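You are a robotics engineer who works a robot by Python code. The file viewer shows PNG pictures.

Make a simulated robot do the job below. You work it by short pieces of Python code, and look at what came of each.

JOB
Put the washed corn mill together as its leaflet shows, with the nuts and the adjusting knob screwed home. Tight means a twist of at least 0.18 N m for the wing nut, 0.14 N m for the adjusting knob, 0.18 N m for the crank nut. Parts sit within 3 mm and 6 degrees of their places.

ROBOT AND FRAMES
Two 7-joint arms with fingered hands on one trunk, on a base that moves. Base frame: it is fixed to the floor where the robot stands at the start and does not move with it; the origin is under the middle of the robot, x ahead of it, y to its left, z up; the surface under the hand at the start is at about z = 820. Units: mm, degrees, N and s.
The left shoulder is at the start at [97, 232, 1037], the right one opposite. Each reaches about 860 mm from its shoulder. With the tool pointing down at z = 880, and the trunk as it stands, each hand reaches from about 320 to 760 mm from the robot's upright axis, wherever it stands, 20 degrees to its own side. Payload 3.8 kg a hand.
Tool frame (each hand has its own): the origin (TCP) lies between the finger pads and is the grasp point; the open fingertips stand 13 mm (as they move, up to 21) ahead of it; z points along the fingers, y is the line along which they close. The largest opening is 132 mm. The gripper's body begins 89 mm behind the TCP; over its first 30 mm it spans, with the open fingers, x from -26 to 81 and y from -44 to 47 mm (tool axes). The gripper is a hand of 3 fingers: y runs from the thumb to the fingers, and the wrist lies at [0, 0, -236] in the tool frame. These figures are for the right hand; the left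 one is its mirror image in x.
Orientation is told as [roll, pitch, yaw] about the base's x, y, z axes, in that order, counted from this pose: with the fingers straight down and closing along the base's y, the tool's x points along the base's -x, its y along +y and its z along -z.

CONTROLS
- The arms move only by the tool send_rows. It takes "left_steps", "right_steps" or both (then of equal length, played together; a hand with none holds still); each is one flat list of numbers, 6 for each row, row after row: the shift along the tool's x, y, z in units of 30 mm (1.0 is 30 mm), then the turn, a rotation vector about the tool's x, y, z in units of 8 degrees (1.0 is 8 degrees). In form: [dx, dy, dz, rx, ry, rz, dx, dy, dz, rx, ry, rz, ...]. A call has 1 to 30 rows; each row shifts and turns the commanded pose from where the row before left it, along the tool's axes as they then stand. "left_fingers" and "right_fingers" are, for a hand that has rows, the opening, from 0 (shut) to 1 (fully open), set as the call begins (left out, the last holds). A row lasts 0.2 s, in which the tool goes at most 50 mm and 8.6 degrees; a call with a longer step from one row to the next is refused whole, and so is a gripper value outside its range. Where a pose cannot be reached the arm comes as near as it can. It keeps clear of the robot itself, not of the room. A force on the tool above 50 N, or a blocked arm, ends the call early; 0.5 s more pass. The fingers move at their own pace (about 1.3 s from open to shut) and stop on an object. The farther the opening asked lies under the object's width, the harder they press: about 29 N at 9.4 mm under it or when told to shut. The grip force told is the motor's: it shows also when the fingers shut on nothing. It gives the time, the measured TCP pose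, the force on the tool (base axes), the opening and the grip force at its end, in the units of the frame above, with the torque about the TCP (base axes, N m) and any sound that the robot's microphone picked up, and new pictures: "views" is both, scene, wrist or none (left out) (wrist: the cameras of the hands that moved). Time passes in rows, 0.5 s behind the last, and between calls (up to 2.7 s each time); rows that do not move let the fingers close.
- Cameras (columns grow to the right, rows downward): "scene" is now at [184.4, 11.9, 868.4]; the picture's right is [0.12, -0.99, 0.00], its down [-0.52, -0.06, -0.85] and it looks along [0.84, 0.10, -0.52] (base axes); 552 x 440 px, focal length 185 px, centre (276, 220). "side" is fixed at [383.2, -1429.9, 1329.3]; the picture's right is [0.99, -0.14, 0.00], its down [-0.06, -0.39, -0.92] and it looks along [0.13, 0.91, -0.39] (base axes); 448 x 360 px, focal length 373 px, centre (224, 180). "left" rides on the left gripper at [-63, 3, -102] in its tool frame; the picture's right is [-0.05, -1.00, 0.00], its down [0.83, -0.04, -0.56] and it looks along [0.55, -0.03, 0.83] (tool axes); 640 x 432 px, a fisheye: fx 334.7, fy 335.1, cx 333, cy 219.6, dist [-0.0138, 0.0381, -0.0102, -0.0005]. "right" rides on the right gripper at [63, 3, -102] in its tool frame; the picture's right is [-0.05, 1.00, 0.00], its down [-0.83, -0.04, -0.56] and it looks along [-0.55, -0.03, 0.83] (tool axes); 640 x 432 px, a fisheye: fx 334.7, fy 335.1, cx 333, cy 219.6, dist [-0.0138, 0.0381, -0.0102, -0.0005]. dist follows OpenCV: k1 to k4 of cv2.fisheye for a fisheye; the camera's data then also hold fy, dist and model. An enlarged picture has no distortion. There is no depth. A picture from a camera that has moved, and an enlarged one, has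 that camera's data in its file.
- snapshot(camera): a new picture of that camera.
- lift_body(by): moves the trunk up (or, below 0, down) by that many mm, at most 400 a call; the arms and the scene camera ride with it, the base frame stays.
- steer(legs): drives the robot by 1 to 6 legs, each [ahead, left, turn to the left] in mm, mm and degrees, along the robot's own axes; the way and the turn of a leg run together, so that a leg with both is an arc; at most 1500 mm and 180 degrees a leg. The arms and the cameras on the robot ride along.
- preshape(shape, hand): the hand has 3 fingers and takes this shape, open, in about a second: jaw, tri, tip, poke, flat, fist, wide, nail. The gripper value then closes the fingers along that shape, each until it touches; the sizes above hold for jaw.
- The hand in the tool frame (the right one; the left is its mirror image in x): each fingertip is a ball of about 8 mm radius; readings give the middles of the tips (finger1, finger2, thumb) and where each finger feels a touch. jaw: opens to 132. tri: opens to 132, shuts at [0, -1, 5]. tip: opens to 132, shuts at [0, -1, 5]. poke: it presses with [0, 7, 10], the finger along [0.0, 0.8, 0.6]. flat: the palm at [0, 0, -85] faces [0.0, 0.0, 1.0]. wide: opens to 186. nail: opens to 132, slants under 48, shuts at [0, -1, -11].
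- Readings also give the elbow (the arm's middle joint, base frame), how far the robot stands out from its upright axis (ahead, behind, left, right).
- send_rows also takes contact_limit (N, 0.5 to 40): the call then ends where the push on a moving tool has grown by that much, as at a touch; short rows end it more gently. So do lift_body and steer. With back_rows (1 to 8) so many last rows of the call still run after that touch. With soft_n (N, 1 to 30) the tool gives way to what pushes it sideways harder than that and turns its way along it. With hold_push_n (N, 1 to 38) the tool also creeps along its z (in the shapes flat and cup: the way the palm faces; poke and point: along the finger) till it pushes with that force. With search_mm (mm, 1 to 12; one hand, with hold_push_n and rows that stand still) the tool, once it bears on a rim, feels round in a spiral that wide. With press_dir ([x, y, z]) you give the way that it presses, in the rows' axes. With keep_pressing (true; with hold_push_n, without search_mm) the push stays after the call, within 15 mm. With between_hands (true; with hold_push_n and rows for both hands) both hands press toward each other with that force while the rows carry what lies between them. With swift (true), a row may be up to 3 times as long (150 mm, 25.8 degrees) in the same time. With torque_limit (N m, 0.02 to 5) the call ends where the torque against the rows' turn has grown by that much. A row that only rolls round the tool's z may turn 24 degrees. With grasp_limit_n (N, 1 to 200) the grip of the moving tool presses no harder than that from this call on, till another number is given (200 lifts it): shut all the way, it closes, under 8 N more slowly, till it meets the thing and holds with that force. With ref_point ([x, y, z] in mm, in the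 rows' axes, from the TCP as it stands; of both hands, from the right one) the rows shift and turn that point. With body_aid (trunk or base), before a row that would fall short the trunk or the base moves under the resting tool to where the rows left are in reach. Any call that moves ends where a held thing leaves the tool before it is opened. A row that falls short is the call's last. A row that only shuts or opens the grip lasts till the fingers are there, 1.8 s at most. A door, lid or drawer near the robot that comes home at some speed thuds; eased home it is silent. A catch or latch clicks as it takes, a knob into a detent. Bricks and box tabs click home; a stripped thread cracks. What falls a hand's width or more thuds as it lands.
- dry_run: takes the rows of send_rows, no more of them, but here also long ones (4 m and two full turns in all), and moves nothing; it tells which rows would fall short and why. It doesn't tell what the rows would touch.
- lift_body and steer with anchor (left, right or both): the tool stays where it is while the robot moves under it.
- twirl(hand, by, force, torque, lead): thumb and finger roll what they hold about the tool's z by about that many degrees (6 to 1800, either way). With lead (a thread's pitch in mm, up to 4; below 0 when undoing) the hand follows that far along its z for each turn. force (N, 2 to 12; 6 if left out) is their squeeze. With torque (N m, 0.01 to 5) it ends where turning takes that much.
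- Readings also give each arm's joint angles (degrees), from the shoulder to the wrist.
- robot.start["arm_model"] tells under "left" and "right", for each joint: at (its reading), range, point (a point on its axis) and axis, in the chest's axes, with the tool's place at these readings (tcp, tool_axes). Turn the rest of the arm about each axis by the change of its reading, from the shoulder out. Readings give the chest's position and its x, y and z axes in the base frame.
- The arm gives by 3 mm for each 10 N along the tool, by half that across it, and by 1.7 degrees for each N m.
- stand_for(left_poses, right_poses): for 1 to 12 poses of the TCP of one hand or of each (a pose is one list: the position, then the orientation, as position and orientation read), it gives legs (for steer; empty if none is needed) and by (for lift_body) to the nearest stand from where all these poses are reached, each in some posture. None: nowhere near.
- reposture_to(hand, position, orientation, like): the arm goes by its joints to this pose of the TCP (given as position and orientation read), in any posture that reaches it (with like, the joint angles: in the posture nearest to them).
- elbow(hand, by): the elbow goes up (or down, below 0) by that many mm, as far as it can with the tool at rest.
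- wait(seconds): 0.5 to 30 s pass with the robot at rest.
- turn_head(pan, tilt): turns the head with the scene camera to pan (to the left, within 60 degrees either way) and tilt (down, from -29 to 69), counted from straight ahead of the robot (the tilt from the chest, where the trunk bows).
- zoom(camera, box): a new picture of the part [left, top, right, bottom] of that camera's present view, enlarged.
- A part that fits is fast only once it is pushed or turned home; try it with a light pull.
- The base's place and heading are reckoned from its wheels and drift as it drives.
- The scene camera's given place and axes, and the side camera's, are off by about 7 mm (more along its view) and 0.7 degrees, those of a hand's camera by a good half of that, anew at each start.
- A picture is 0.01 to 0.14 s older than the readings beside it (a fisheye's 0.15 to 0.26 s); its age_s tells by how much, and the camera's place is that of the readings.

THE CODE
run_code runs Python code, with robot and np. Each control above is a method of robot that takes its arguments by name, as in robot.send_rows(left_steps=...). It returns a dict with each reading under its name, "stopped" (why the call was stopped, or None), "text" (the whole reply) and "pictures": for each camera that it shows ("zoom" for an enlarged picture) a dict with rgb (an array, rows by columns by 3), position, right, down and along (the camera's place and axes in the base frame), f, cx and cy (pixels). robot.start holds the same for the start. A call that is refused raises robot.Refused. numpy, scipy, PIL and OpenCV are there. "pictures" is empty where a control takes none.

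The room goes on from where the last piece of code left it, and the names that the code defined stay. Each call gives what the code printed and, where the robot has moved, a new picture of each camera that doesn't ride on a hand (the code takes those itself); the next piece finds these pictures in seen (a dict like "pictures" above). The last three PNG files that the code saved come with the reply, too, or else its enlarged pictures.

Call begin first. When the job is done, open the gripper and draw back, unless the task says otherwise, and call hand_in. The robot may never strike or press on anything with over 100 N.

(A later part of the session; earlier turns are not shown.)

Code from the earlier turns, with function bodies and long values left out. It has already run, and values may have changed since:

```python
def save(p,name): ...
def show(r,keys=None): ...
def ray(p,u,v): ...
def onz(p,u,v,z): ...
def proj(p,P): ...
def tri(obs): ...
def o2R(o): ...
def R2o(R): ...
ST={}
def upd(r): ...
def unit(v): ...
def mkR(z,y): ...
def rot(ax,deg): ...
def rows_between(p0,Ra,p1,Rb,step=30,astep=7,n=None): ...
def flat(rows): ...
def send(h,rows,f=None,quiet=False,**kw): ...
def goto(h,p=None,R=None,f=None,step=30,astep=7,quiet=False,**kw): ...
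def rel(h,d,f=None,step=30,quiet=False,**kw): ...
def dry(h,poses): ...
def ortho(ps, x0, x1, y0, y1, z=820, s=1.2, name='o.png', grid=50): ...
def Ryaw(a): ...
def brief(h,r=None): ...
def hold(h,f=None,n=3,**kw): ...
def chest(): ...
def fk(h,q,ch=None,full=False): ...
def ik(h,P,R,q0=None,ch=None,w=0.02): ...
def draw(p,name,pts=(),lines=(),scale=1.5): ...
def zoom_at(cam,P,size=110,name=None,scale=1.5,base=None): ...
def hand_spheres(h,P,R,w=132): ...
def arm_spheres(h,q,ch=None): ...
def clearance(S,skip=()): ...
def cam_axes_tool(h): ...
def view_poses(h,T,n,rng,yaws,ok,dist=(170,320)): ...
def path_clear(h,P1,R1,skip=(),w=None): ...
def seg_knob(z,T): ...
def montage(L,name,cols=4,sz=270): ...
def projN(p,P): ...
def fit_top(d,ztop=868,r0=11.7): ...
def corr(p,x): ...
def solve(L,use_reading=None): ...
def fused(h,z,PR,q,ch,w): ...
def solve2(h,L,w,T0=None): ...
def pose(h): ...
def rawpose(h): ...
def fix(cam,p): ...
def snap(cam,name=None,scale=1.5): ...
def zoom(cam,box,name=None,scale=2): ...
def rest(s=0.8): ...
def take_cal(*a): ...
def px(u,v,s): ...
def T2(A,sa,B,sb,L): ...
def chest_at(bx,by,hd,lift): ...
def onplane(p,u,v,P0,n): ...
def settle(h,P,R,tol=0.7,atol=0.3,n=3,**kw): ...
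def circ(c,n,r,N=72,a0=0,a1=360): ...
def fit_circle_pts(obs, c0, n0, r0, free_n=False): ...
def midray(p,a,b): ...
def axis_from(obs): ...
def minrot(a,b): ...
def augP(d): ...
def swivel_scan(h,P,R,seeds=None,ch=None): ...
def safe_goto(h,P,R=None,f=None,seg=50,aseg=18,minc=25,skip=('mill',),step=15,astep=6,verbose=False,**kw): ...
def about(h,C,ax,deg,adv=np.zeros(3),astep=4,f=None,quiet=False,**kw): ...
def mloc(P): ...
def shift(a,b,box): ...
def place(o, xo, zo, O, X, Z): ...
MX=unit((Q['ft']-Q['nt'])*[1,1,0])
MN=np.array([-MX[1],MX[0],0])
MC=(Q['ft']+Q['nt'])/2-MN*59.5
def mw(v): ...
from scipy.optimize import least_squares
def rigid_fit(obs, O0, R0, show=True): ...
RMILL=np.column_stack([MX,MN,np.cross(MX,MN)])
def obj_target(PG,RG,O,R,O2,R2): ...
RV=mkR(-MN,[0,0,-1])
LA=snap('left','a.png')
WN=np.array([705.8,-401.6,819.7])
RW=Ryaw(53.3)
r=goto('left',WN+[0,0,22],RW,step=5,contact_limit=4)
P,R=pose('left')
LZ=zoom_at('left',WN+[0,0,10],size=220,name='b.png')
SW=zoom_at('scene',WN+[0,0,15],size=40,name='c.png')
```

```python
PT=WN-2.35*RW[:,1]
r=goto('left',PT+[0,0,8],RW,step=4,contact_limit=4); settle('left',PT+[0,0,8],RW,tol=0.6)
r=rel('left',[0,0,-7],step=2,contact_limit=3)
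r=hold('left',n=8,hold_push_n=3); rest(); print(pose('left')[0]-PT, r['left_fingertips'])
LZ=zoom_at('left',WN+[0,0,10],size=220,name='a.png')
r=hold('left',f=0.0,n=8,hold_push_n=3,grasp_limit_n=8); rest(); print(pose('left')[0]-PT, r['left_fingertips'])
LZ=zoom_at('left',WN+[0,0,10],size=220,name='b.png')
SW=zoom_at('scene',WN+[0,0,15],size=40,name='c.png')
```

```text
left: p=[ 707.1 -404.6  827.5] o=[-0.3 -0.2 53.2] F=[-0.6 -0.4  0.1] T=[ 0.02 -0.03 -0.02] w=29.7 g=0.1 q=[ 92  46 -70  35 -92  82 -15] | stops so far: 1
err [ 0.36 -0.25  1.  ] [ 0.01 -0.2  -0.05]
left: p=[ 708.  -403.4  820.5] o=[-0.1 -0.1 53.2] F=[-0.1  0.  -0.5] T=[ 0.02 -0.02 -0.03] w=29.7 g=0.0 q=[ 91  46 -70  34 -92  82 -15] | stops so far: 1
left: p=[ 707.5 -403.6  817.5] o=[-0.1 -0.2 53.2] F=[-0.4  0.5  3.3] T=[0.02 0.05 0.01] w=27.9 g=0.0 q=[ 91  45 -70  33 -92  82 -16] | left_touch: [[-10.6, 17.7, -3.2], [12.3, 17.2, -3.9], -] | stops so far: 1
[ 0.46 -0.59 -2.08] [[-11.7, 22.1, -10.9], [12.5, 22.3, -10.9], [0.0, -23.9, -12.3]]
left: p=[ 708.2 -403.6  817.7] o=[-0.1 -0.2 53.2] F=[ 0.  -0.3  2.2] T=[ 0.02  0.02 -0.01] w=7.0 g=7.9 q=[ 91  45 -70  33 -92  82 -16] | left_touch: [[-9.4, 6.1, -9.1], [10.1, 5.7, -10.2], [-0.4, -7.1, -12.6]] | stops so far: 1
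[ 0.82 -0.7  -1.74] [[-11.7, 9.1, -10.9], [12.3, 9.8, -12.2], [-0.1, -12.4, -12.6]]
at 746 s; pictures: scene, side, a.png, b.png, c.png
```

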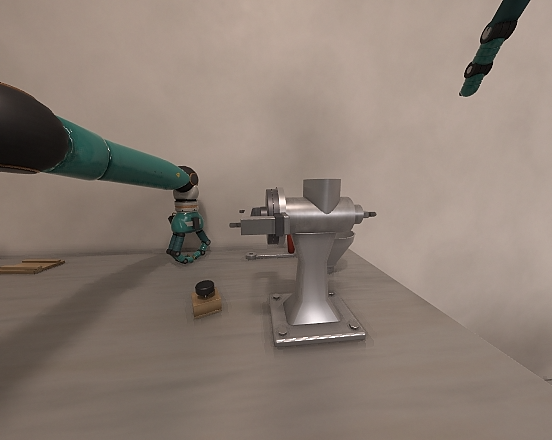

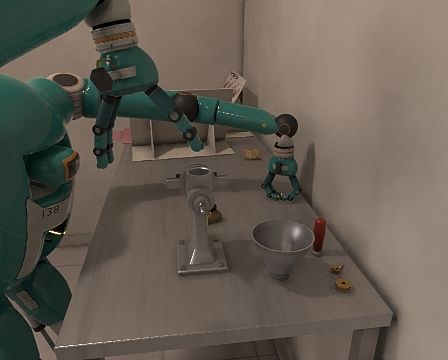

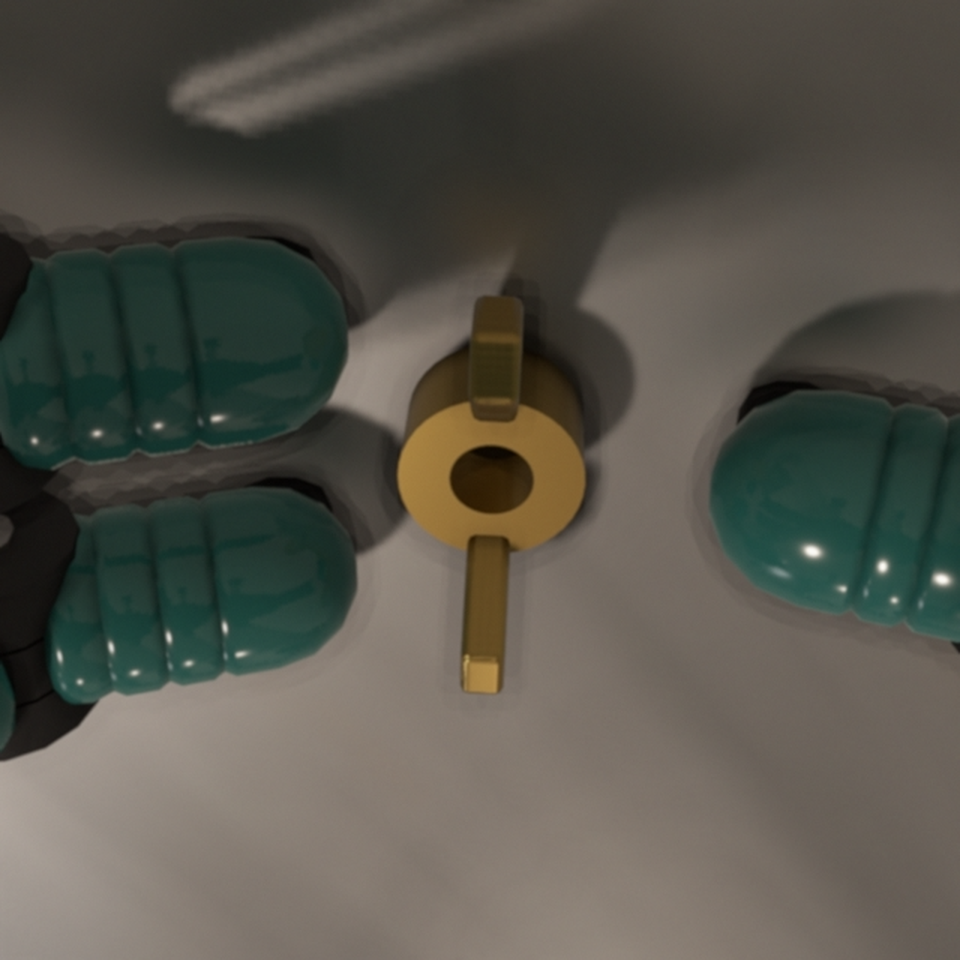

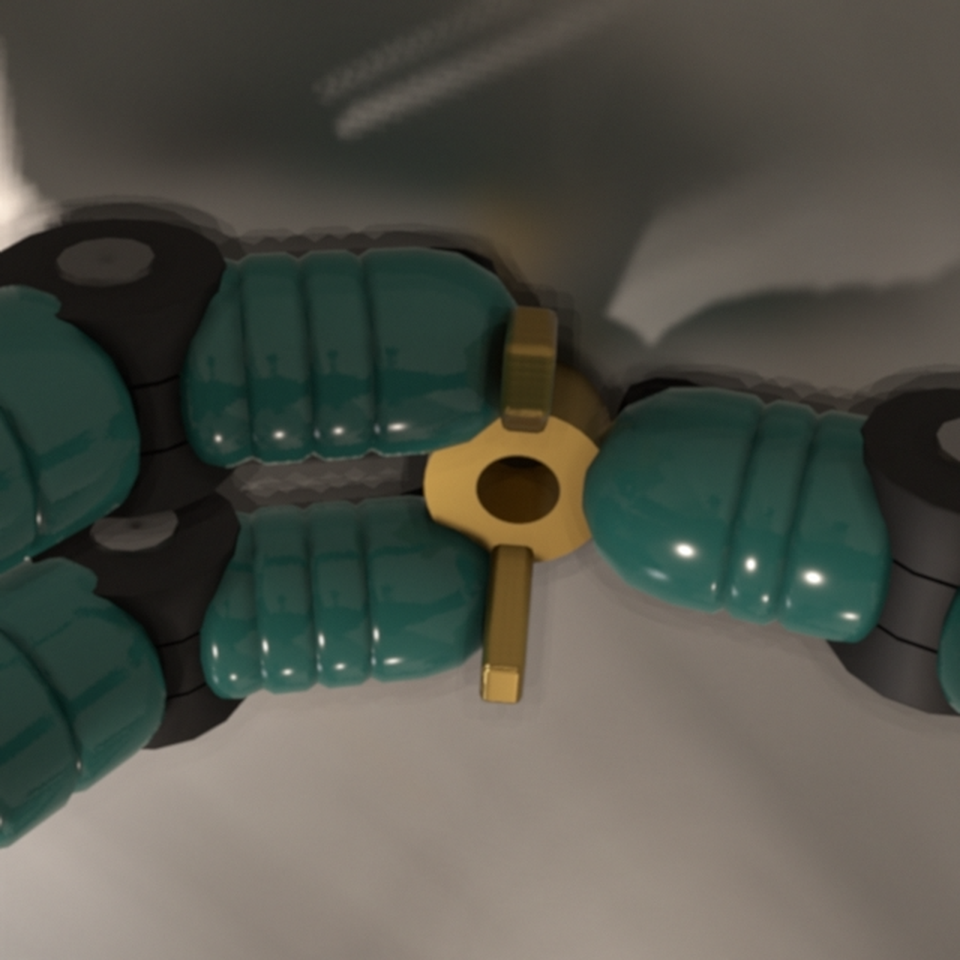

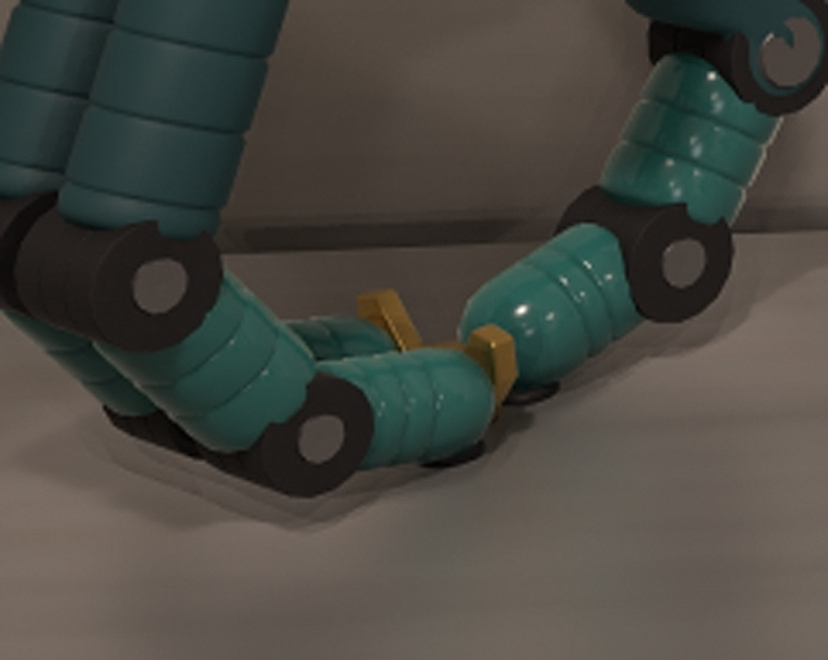

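```python
PG0,RG0=pose('left'); hole0=onz(LZ,*px(518,489,1.5),828.6); print('hole in tool',RG0.T@(hole0-PG0))
r=rel('left',[0,0,24],step=6); rest()
r=goto('left',np.array([640,-410,900.]),RW,step=15); rest()
P,R=pose('left'); print(r['left_fingertips'])
LZ2=zoom_at('left',P+R@(RG0.T@(WN+[0,0,10]-PG0)),size=220,name='b.png')
SW=zoom_at('scene',P+[0,0,10],size=35,name='c.png')
```

```text
hole in tool [  1.73   1.13 -10.64]
left: p=[ 706.8 -403.3  838.3] o=[-0.1 -0.2 53.2] F=[ 0.2  0.4 -0.2] T=[ 0.   -0.02  0.  ] w=4.9 g=7.9 q=[ 92  47 -70  36 -92  84 -14] | left_touch: [[-8.3, 3.4, -11.1], [10.4, 4.6, -11.0], [0.7, -6.3, -12.2]] | stops so far: 1
left: p=[ 639.8 -411.   902.7] o=[ 0.4  0.1 53.2] F=[ 0.3 -0.1  0. ] T=[-0.03 -0.04 -0.02] w=5.5 g=7.8 q=[ 92  64 -68  71 -89  89   5] | left_touch: [[-10.0, 3.7, -12.4], [10.5, 3.6, -11.2], [1.3, -6.5, -12.0]] | stops so far: 1
[[-11.7, 9.1, -10.9], [12.1, 9.2, -11.0], [0.9, -12.7, -11.6]]
at 751 s; pictures: scene, side, b.png, c.png
```

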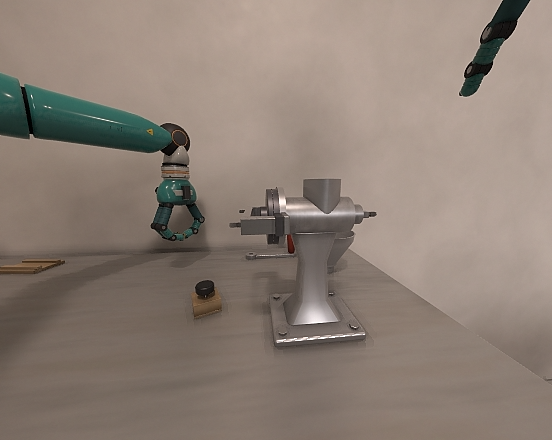

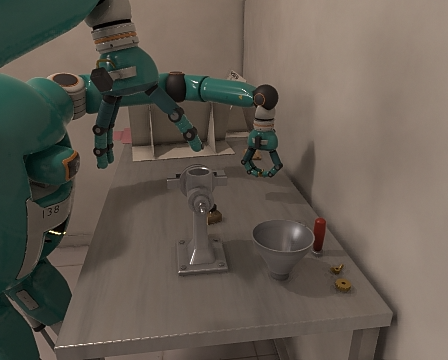

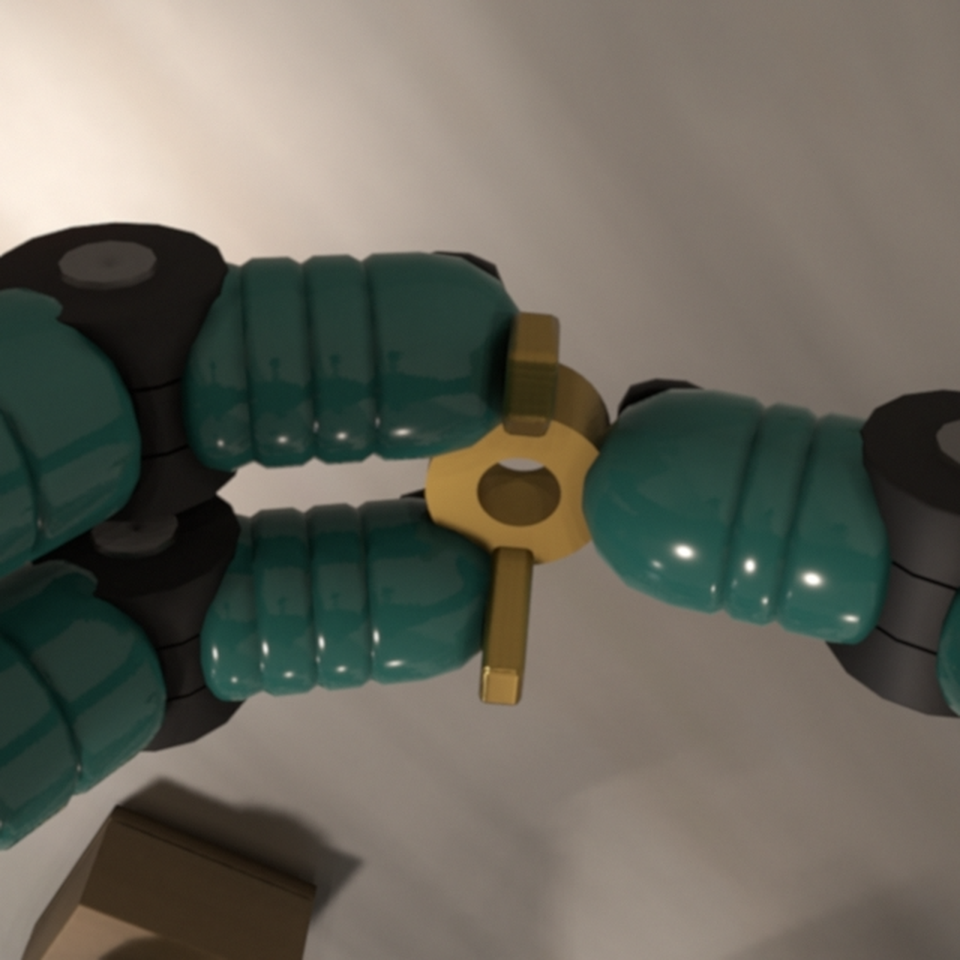

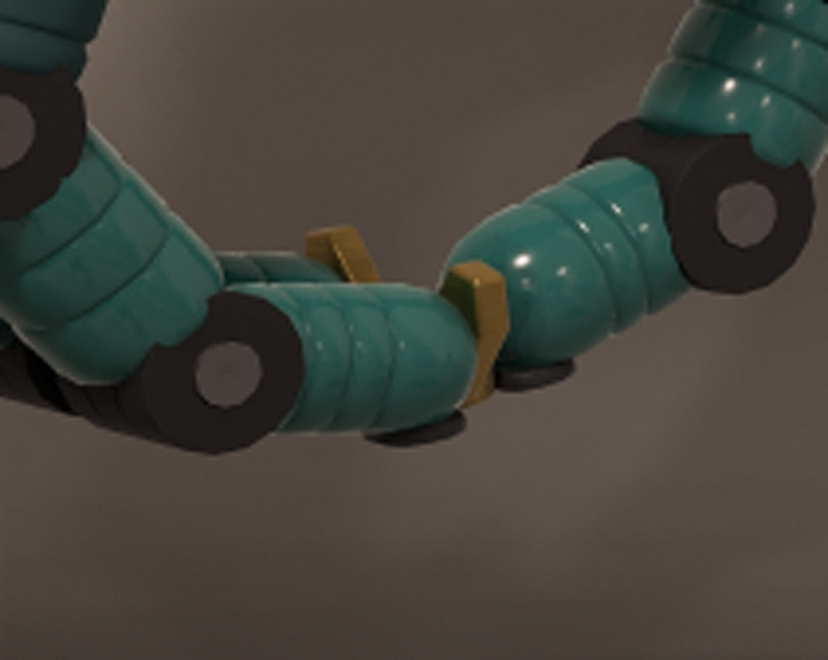

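```python
for X in [58,-58,0]:
    for roll in [-90,0,90,180]:
        R=RV@rot([0,0,1],roll)
        q,e=ik('left',mw([X,62,0]),R,q0=np.array([43,65,-30,101,-22,54,-91+roll]))
        print(X,roll,q.round(0),round(e,1))
print([ (j['range']) for j in robot.start['arm_model']['left']['joints']] if 'joints' in robot.start['arm_model']['left'] else robot.start['arm_model']['left'])
```

```text
58 -90 [ 64.  81. -66. 107.  21.  38. -38.] 0.0
58 0 [ 38.  66. -27. 105. -23.  38. -90.] 0.0
58 90 [ 74.  83. -80. 107.  30.  40. 134.] 0.0
58 180 [ 39.  67. -27. 106. -22.  38.  89.] 0.0
-58 -90 [ 47.  88. -57. 130.  34.  27. -58.] 0.0
-58 0 [ 20.  70. -20. 129. -26.  25. -92.] 0.0
-58 90 [ 52.  90. -64. 131.  38.  28. 118.] 0.0
-58 180 [ 21.  71. -21. 129. -24.  25.  87.] 0.0
0 -90 [ 56.  85. -62. 119.  27.  32. -47.] 0.0
0 0 [ 29.  69. -23. 118. -24.  31. -91.] 0.0
0 90 [ 64.  87. -72. 119.  33.  34. 127.] 0.0
0 180 [ 30.  70. -24. 118. -22.  31.  87.] 0.0
{'at': [139.02, 69.74, -68.95, 85.44, -67.94, 115.16, -36.72], 'range': [[-66.0, 170.0], [-23.0, 147.0], [-147.0, 147.0], [2.0, 144.0], [-164.0, 164.0], [-115.0, 115.0], [-172.0, 172.0]], 'point': [[20.0, 173.9, 0.0], [33.4, 232.3, 34.2], [71.9, 292.6, 99.3], [168.3, 410.1, 268.7], [202.9, 361.3, 348.5], [252.7, 214.6, 478.7], [280.9, 214.5, 431.5]], 'axis': [[0.0, -0.9553, -0.2955], [-0.7549, -0.1938, 0.6265], [-0.3988, -0.6228, -0.6732], [0.8916, -0.0914, -0.4435], [-0.2457, 0.725, -0.6434], [0.6875, 0.5983, 0.4116], [-0.5141, 0.0005, 0.8578]], 'slides': [False, False, False, False, False, False, False], 'tcp': [374.2, 214.4, 275.9], 'tool_axes': [[-0.8578, -0.0005, -0.5141], [-0.0001, 1.0, -0.0007], [0.5141, -0.0005, -0.8578]]}
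at 751 s; pictures: none, as the robot has not moved
```

```python
r=safe_goto('left',np.array([560,-430,985.]),Ryaw(0),seg=50,aseg=18)
r=safe_goto('left',mw([58,110,0]),RV,seg=50,aseg=18)
r=goto('left',mw([58,80,0]),RV,step=10,contact_limit=4); rest()
LZ=zoom_at('left',mw([58,75,0]),size=220,name='a.png')
SW=zoom_at('scene',mw([58,72,0]),size=40,name='b.png')
S2=zoom_at('scene',mw([-58,55,0]),size=40,name='c.png')
```

```text
left: p=[ 558.2 -430.7  983.1] o=[-0.1  0.   0. ] F=[ 0.3 -0.1 -0.6] T=[ 0.01  0.03 -0.01] w=5.4 g=7.9 q=[ 95  73 -62  94 -84  97 -32] | left_touch: [[-9.7, 3.5, -11.9], [10.4, 4.0, -10.8], [0.2, -5.9, -12.1]] | stops so far: 1
   elbow [378.3, -195.1, 1180.9] (205.3, 'leaf2')
left: p=[ 496.3 -524.9  990.1] o=[-90.   -0.4   1.1] F=[ 0.6 -0.8  0.6] T=[0.02 0.01 0.03] w=5.3 g=8.2 q=[ 33  72 -24 104 -15  44 -98] | left_touch: [[-10.9, 2.9, -10.2], [9.7, 3.9, -11.3], [0.9, -6.1, -12.2]] | stops so far: 1
   elbow [259.3, -99.9, 1023.9] (79.4, 'leaf')
left: p=[ 496.4 -556.2  989.3] o=[-89.9   0.1   0.9] F=[ 0.9  0.2 -0.2] T=[ 0.   -0.02  0.01] w=5.3 g=7.3 q=[ 37  70 -27 105 -18  40 -95] | left_touch: [[-10.5, 2.4, -10.7], [10.1, 4.1, -11.3], [0.6, -6.2, -12.9]] | stops so far: 1
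at 761 s; pictures: scene, side, a.png, b.png, c.png
```

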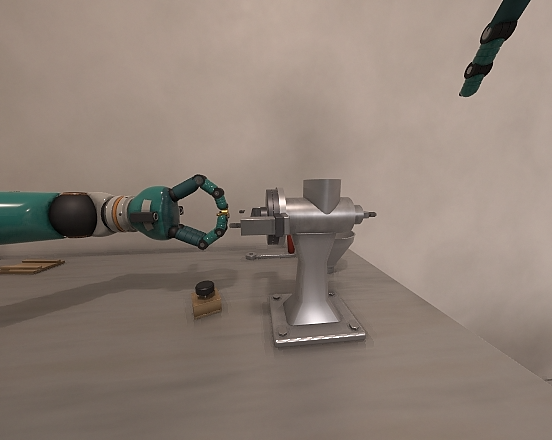

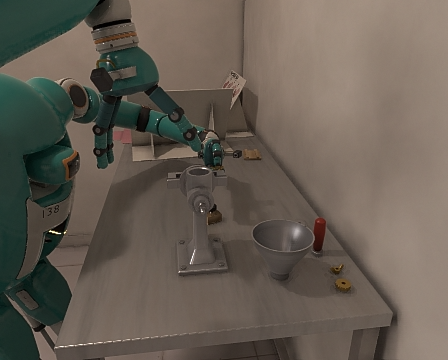

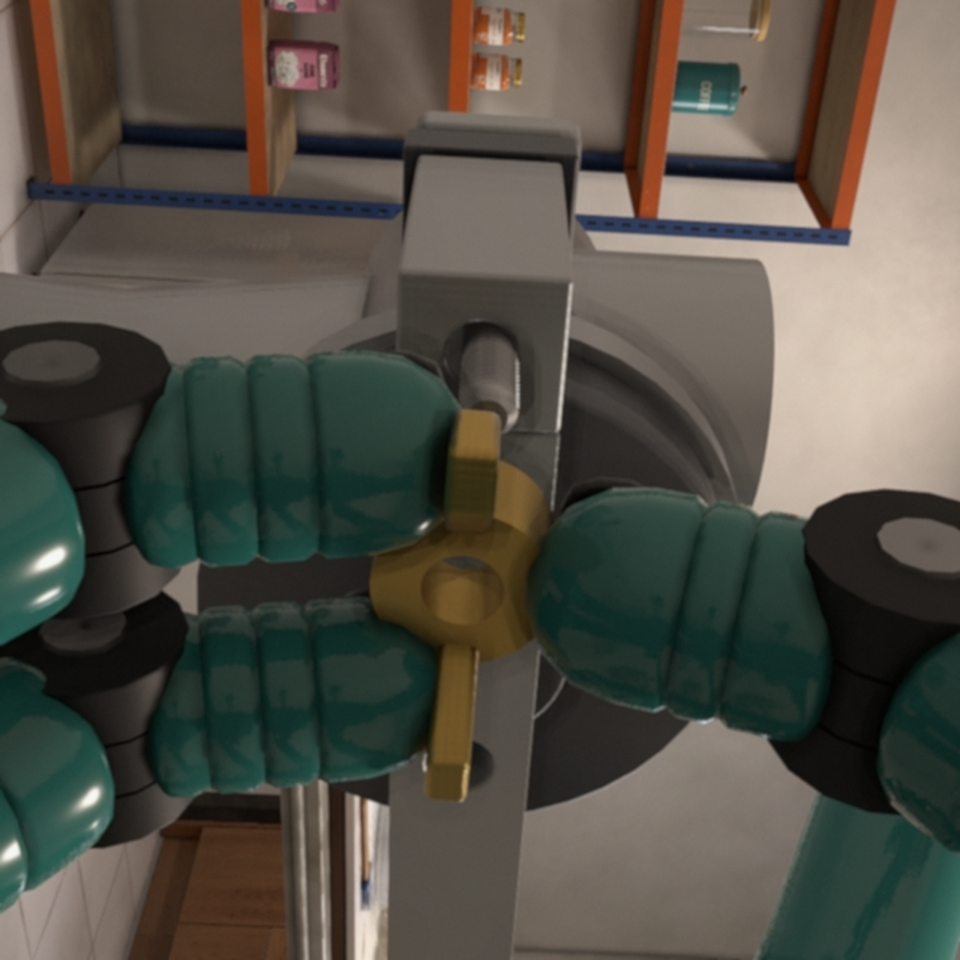

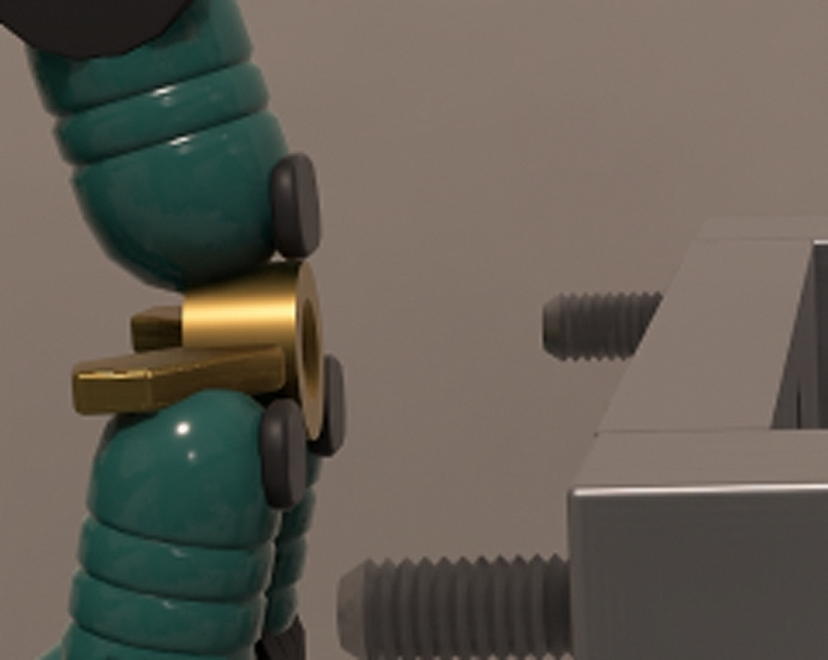

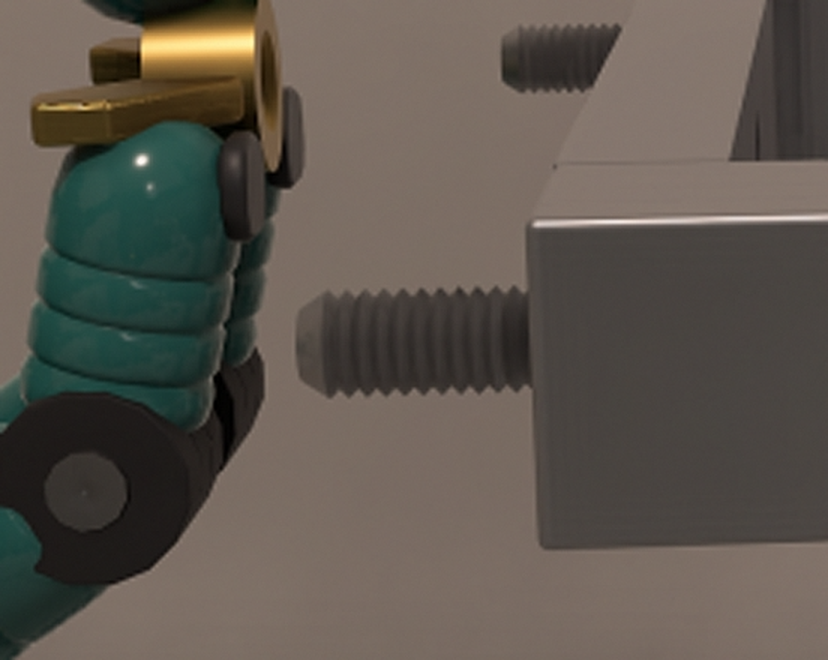

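```python
obs=[(LZ,1.5,(67,37.5,-9),(399,275)),(LZ,1.5,(67,37.5,9),(572,282)),(LZ,1.5,(49,37.5,9),(559,433)),(LZ,1.5,(67,0,-9),(418,157)),(LZ,1.5,(67,0,9),(562,163)),
(SW,1.5,(-67,37.5,9),(569,490)),(SW,1.5,(-49,37.5,9),(596,434)),(SW,1.5,(49,37.5,9),(699,238)),(SW,1.5,(67,37.5,9),(708,218)),(S2,1.5,(-67,37.5,-9),(539,548))]
OB,RBr=rigid_fit(obs,mw([0,8,0]),RMILL); print('bridge',OB,mloc(OB))
T2(LZ,1.5,SW,1.5,{'tip':((486,414),(548,328))})
print('pred tip',OB+RBr@[58,51.5,0.4])
PG,RG=pose('left')
def nutfit(LZ,top,SW,base,axis):
    def res(x):
        out=[]
        for pic,W,uv in [(LZ,x-axis*9,top),(SW,x,base)]:
            q=np.array(proj(pic,W)).ravel()[:2]; d=np.linalg.norm(W-np.array(pic['position']))
            out+=list((q-np.array(px(uv[0],uv[1],1.5)))*d/pic['f'])
        return out
    s=least_squares(res,PG); print('res',np.round(s.fun,2)); return s.x
NB=nutfit(LZ,(462,590),SW,(311,350),RG[:,2]); print('nut base',NB,'tool',RG.T@(NB-PG))
```

```text
rms mm 0.21 max 0.46 rotvec deg [ 0.17 -0.09 -0.01]
bridge [ 439.24 -625.33  989.15] [ 0.4 10.9 -1.2]
tip [ 496.25 -573.68  990.05] [0.24, 0.24]
pred tip [ 496.32 -572.81  989.8 ]
res [-0.2   0.03  0.02 -0.2 ]
nut base [ 494.53 -554.3   988.74] tool [ 1.62  1.42 -1.63]
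at 761 s; pictures: none, as the robot has not moved
```

```python
MC=MC+np.array([0.3,2.8,-0.4]); print(mw([58,59.5,0]))
TIP=np.array([496.25,-573.5,989.95]); NT=np.array([1.62,1.42,-1.63])
Pt=TIP+MN*3-RV@NT
r=goto('left',Pt,RV,step=4,contact_limit=4); settle('left',Pt,RV,tol=0.4); rest()
LZ=zoom_at('left',TIP+MN*3,size=180,name='a.png')
SW=zoom_at('scene',TIP+MN*3,size=30,name='b.png')
PG,RG=pose('left'); print(PG-Pt)
```

```text
[ 496.29 -572.9   989.94]
left: p=[ 497.6 -571.9  991.4] o=[-89.9   0.1   0.9] F=[0.6 0.3 0.4] T=[0.07 0.06 0.  ] w=5.2 g=7.5 q=[ 40  68 -29 105 -19  38 -93] | left_touch: [[-10.1, 2.6, -10.7], [10.7, 4.1, -10.9], [0.7, -5.7, -12.7]] | stops so far: 1
err [ 0.17  0.11 -0.1 ] [ 0.08  0.11 -0.04]
[ 0.14  0.07 -0.06]
at 764 s; pictures: scene, side, a.png, b.png
```

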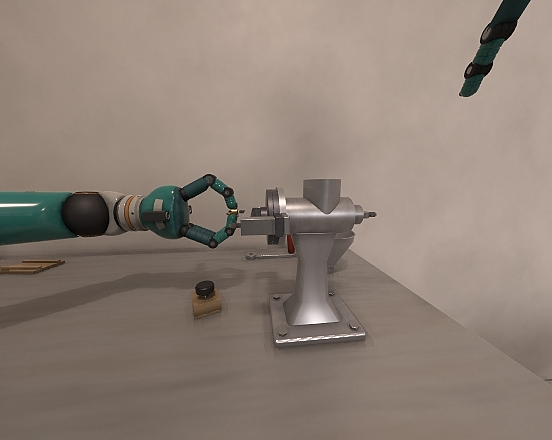

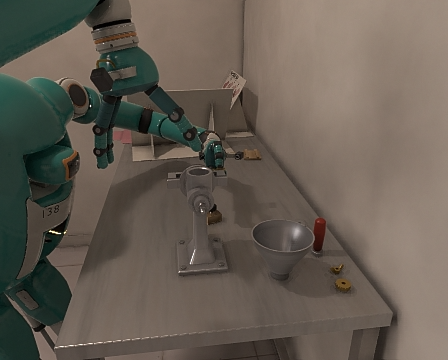

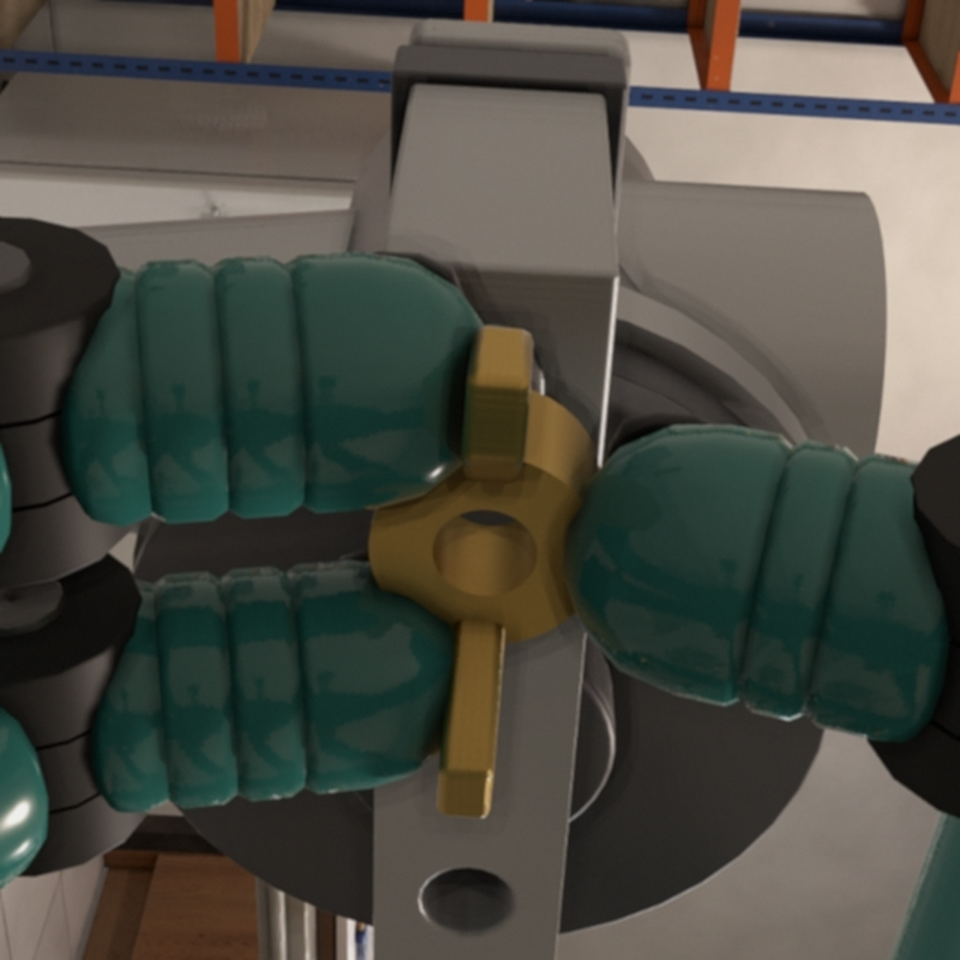

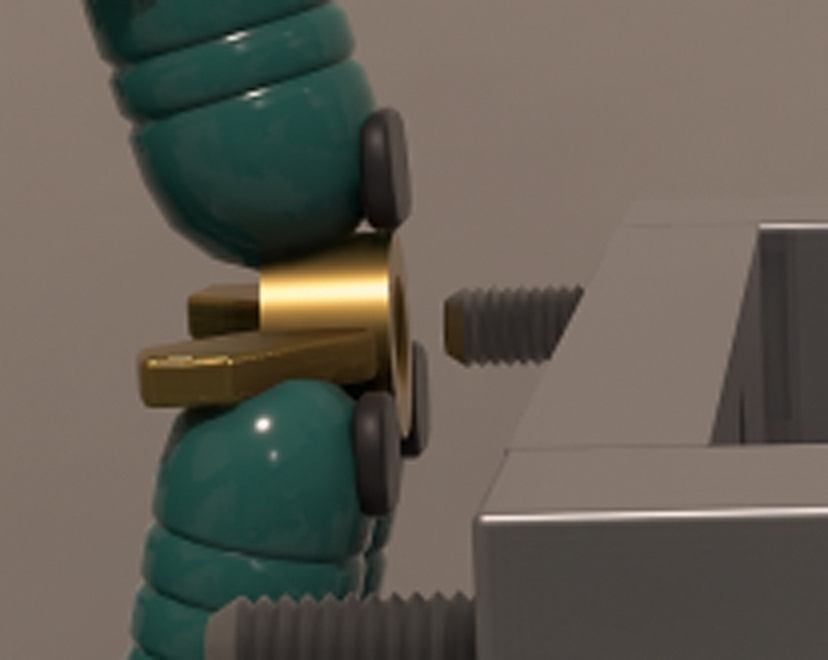

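```python
obs=[(LZ,1.5,(67,37.5,9),(616,274)),(LZ,1.5,(0,37.5,0),(466,899)),(LZ,1.5,(67,0,-9),(413,86)),(LZ,1.5,(67,0,9),(604,95)),
(SW,1.5,(-67,37.5,9),(476,516)),(SW,1.5,(-49,37.5,9),(506,451)),(SW,1.5,(49,37.5,9),(626,224)),(SW,1.5,(67,37.5,9),(636,202)),(SW,1.5,(58,50.9,0.6),(449,327))]
OB,RBr=rigid_fit(obs,mw([0,8,0]),RMILL)
TIP2=OB+RBr@[58,50.9,0.6]
NB=nutfit(LZ,(485,552),SW,(400,332),RG[:,2]); print('tip',TIP2,'nut base',NB,'tool',RG.T@(NB-PG),'diff',RMILL.T@(NB-TIP2))
```

```text
rms mm 0.34 max 0.76 rotvec deg [-0.84 -0.13 -0.02]
res [-0.43  0.05  0.04 -0.42]
tip [ 495.94 -573.6   989.88] nut base [ 496.79 -570.05  989.9 ] tool [ 1.15  1.41 -1.99] diff [0.92 3.53 0.02]
at 764 s; pictures: none, as the robot has not moved
```

```python
r=rel('left',-MX*0.6)
P0=pose('left')[0]
r=rel('left',-MN*8,step=1,contact_limit=2.5); rest()
print(r['stopped'],RMILL.T@(pose('left')[0]-P0))
SW=zoom_at('scene',TIP+MN*3,size=30,name='a.png')
r=hold('left',n=6,hold_push_n=3); rest()
print(r['text'][-600:]); print(RMILL.T@(pose('left')[0]-P0))
SW=zoom_at('scene',TIP+MN*3,size=30,name='b.png')
```

```text
left: p=[ 496.8 -572.5  991. ] o=[-89.9   0.1   0.9] F=[ 0.5  0.4 -0.1] T=[-0.02  0.03  0.  ] w=5.2 g=7.7 q=[ 40  68 -29 105 -19  38 -94] | left_touch: [[-10.1, 3.4, -11.3], [10.6, 3.9, -10.7], [1.2, -6.0, -11.3]] | stops so far: 1
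left: p=[ 496.8 -578.3  990.8] o=[-89.9   0.1   0.9] F=[-0.2  0.5  0.4] T=[-0.01 -0.03 -0.03] w=5.3 g=8.3 q=[ 40  68 -30 105 -20  37 -93] | left_touch: [[-10.2, 3.1, -11.9], [10.1, 4.0, -10.8], [0.7, -5.7, -12.0]] | stops so far: 1 | stopped in row 8 (left hand): the force on the tool changed by as much as was asked; the commanded pose now lies on the row's line, as far along as the tool got
stopped in row 8 (left hand): the force on the tool changed by as much as was asked; the commanded pose now lies on the row's line, as far along as the tool got [-0.76 -5.44 -0.36]
left: p=[ 497.4 -579.7  991.5] o=[-89.9   0.1   0.9] F=[-0.1  0.   1.3] T=[0.01 0.   0.03] w=5.4 g=7.9 q=[ 41  67 -30 105 -20  37 -93] | left_touch: [[-10.4, 2.5, -12.4], [10.3, 3.3, -11.0], [0.6, -5.5, -11.6]] | stops so far: 1
th: 131.8
right_grip_force: 0.1
right_shape: jaw
right_fingertips: [[12.2, 73.5, 4.9], [-11.3, 74.1, 4.8], [0.4, -74.5, 4.5]]
right_joint angles: [118.7, 74.5, -58.8, 111.6, 108.2, -104.7, -111.9]
right_elbow: [134.2, -1079.2, 1271.1]
left joints allow a turn about the tool's z of: [110.0, -320.0]
trunk travel left (down, up): [-433.0, 48.0]
robot x, y, heading: [-19.1, -574.8, -14.6]
stands out: [549.0, 280.0, 589.0, 516.0]
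chest position: [0.5, -580.2, 1138.0]
chest axes: [[0.917, -0.2409, -0.3179], [0.254, 0.9672, 0.0], [0.3075, -0.0808, 0.9481]]
head pan, tilt: [10.1, 10.0]
stops so far: 1
[-0.69 -7.05 -0.22]
at 770 s; pictures: scene, side, a.png, b.png
```

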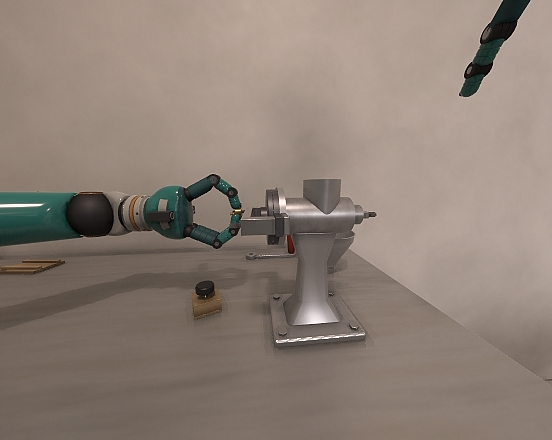

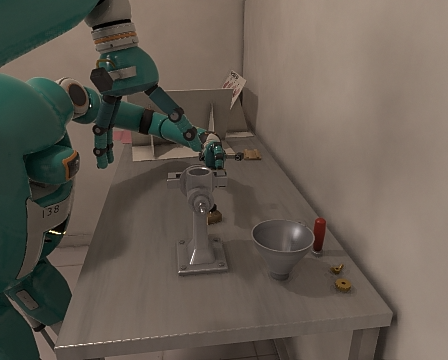

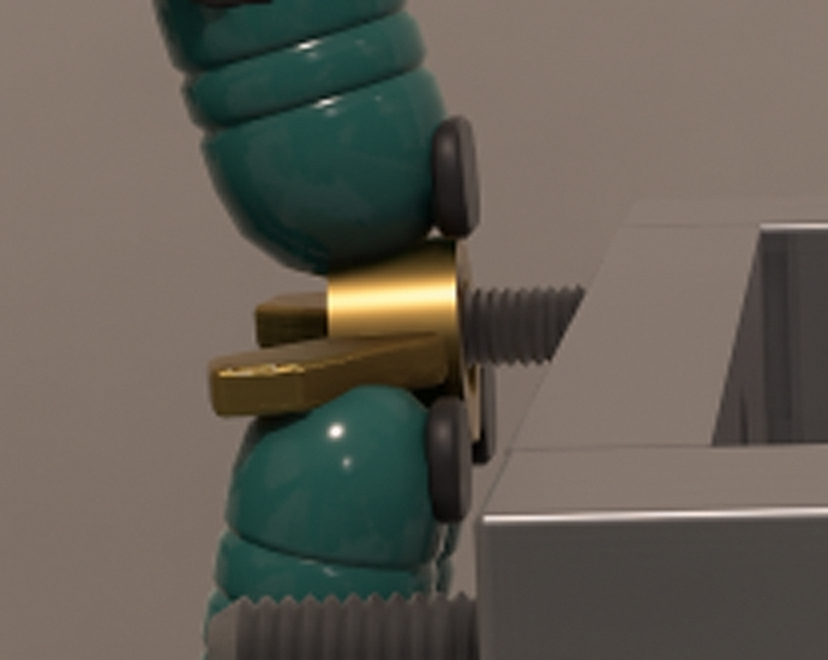

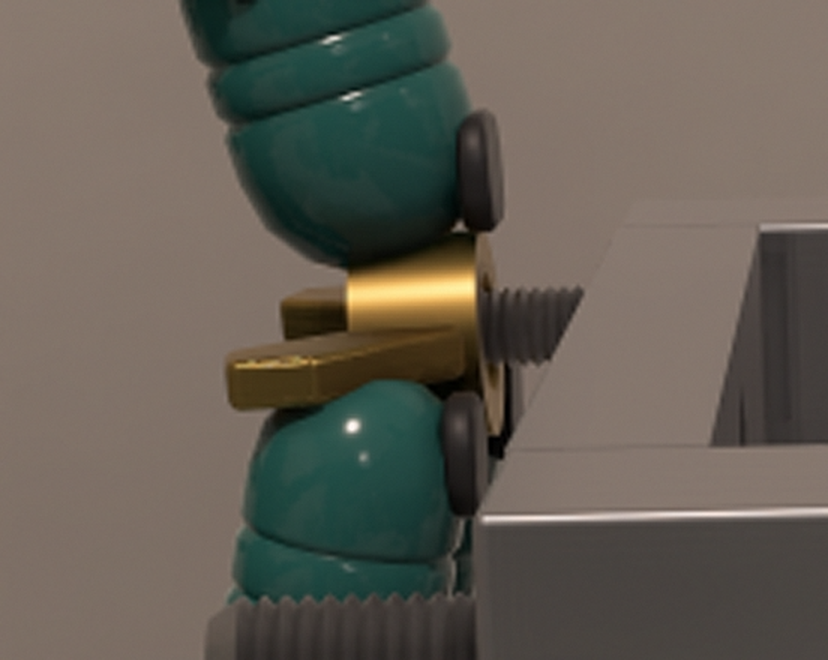

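```python
r=hold('left',n=8,hold_push_n=3); rest()
print(r['left_mean force'],RMILL.T@(pose('left')[0]-P0))
SW=zoom_at('scene',TIP+MN*3,size=30,name='b.png')
print(robot.dry_run(left_steps=[0,0,0,0,0,2.5]*12)['text'])
print(robot.dry_run(left_steps=[0,0,0,0,0,-2.5]*12)['text'])
```

```text
left: p=[ 498.4 -582.   991. ] o=[-89.9   0.1   0.9] F=[-1.1  1.3  1.4] T=[0.01 0.01 0.04] w=5.7 g=7.8 q=[ 41  67 -30 105 -20  37 -93] | left_touch: [[-10.3, 3.6, -11.9], [9.3, 4.3, -9.2], [0.6, -6.5, -11.8]] | stops so far: 1
[-1.36, 1.43, 1.94] [ 0.13 -9.61  0.08]
left hand would fall short: row 7, 8, 9, 10, 11, 12 (row 7: joint 7 at its end (1 is at the shoulder); short by 1.0 mm and 21.0 degrees; another posture of the arm reaches the last pose; with body_aid the robot looks for a place from which the rows are in reach)
left fingertips at the last pose, as now bent (base frame): [[484.0, -572.0, 984.0], [496.0, -570.0, 1004.0], [509.0, -570.0, 983.0]]
every row is in reach
left fingertips at the last pose, as now bent (base frame): [[499.0, -571.0, 1004.0], [511.0, -570.0, 984.0], [486.0, -571.0, 983.0]]
at 772 s; pictures: scene, side, b.png
```

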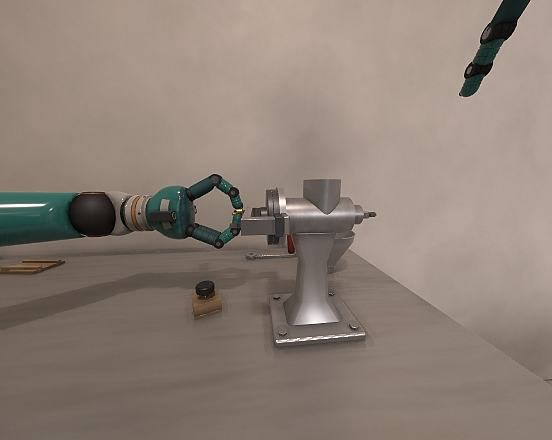

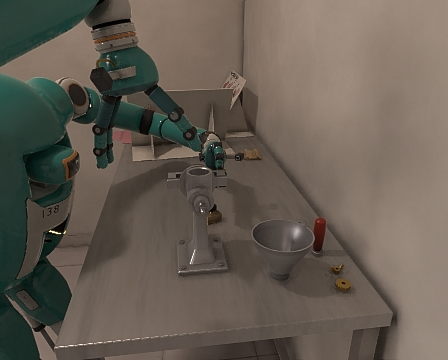

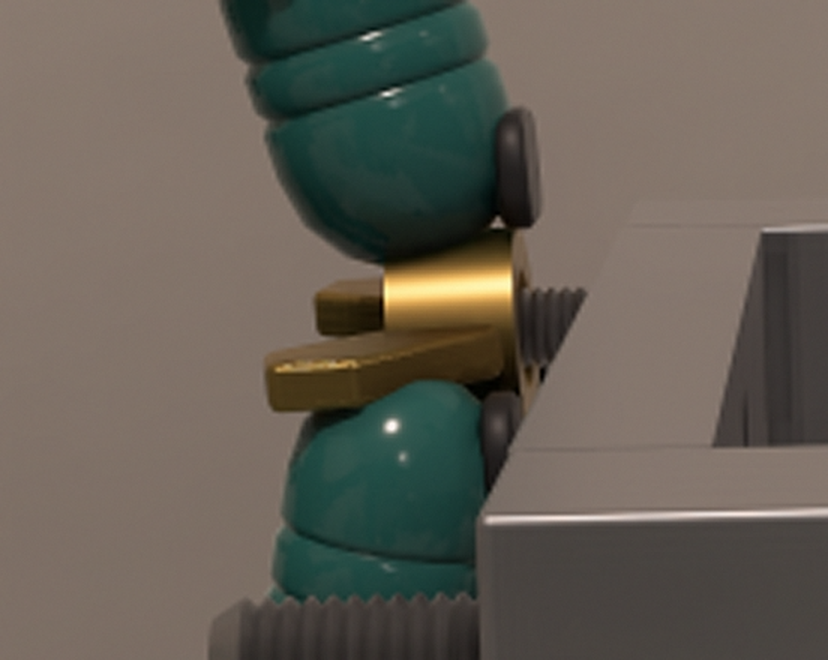

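```python
for i in range(2):
    r=hold('left',n=8,hold_push_n=3,quiet=True); rest()
    print(r['left_mean force'],RMILL.T@(pose('left')[0]-P0), r.get('heard'), r.get('left_touch'))
SW=zoom_at('scene',TIP+MN*3,size=30,name='b.png')
LZ=zoom_at('left',TIP-MN*3,size=180,name='a.png')
```

```text
[-1.38, 1.97, 2.26] [ -0.03 -10.84  -0.9 ] None [[-9.7, 2.0, -12.6], [9.6, 4.0, -10.6], [1.3, -7.2, -12.1]]
[-1.87, 1.7, 2.57] [ -0.99 -13.14  -0.58] None [[-8.8, 2.0, -12.4], [7.9, 4.0, -7.8], [0.6, -6.7, -12.5]]
at 778 s; pictures: scene, side, b.png, a.png
```

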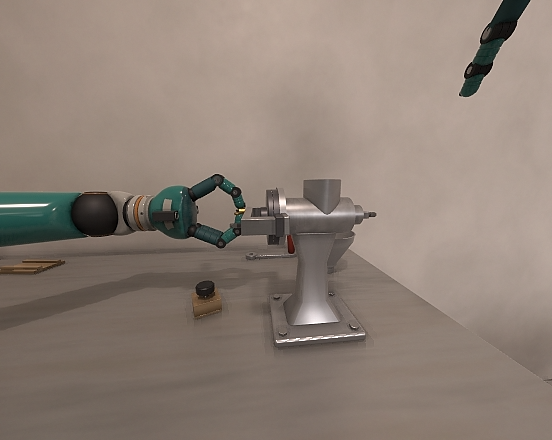

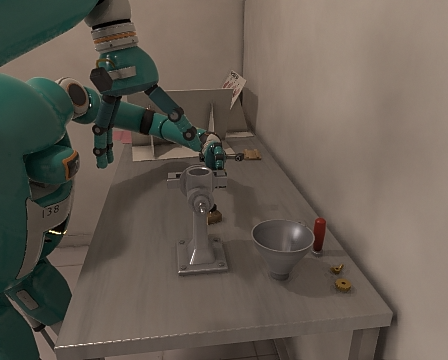

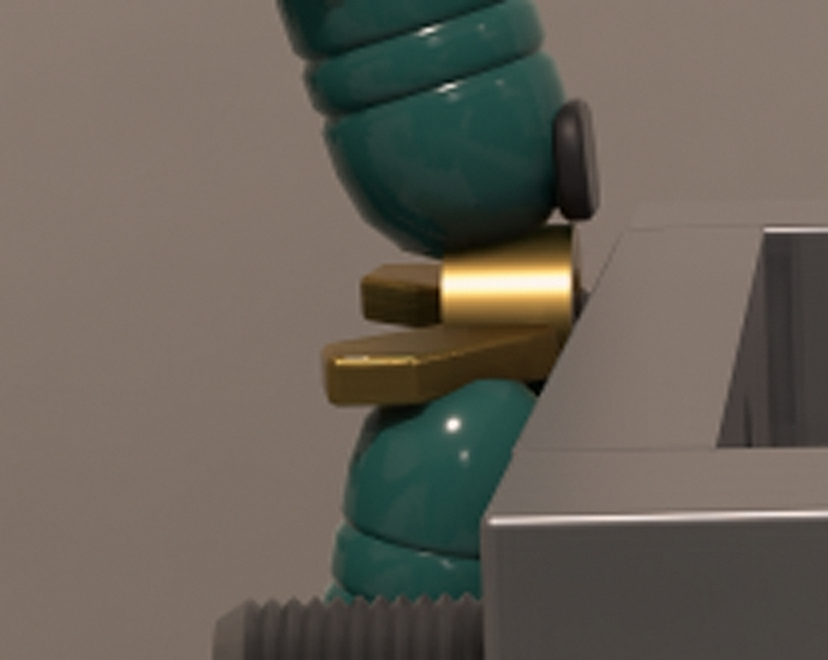

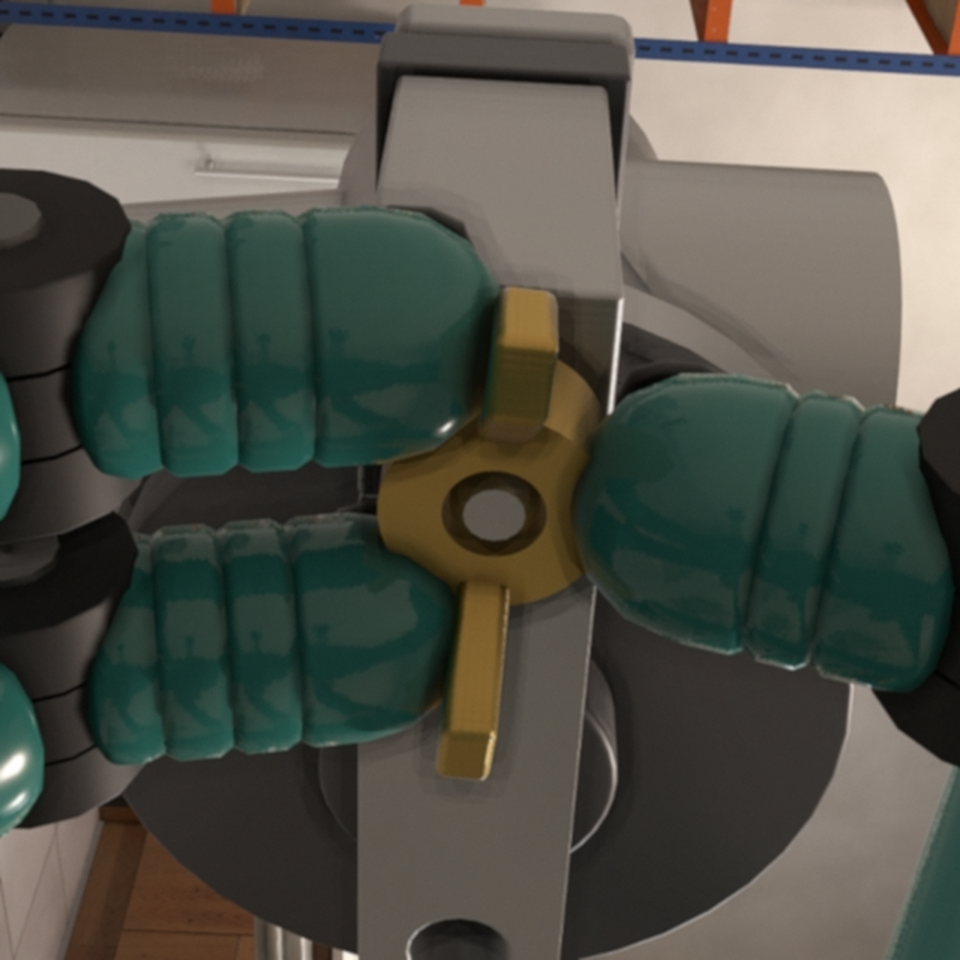

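```python
r=rel('left',[-0.5,0,0.6]); 
for i in range(2):
    r=hold('left',n=8,hold_push_n=3,quiet=True); rest()
    print(r['left_mean force'],RMILL.T@(pose('left')[0]-P0), r.get('heard'), r.get('left_touch'))
SW=zoom_at('scene',TIP+MN*0,size=30,name='b.png')
LZ=zoom_at('left',TIP-MN*3,size=180,name='a.png')
```

```text
left: p=[ 497.1 -584.9  991. ] o=[-89.8   0.1   0.9] F=[-0.4  2.2  1. ] T=[ 0.07 -0.01 -0.01] w=4.9 g=8.3 q=[ 42  67 -31 106 -21  36 -92] | left_touch: [[-8.9, 2.3, -11.2], [8.9, 4.1, -8.4], [0.5, -6.5, -12.3]] | stops so far: 1
[-1.04, 2.47, 1.28] [ -0.97 -13.04  -0.21] None [[-8.6, 3.7, -11.4], [8.6, 4.3, -7.8], [1.4, -7.3, -12.2]]
[-0.84, 2.6, 1.27] [ -0.98 -13.07  -0.38] None [[-8.5, 3.3, -11.5], [8.6, 3.9, -7.2], [0.5, -7.1, -11.6]]
at 783 s; pictures: scene, side, b.png, a.png
```

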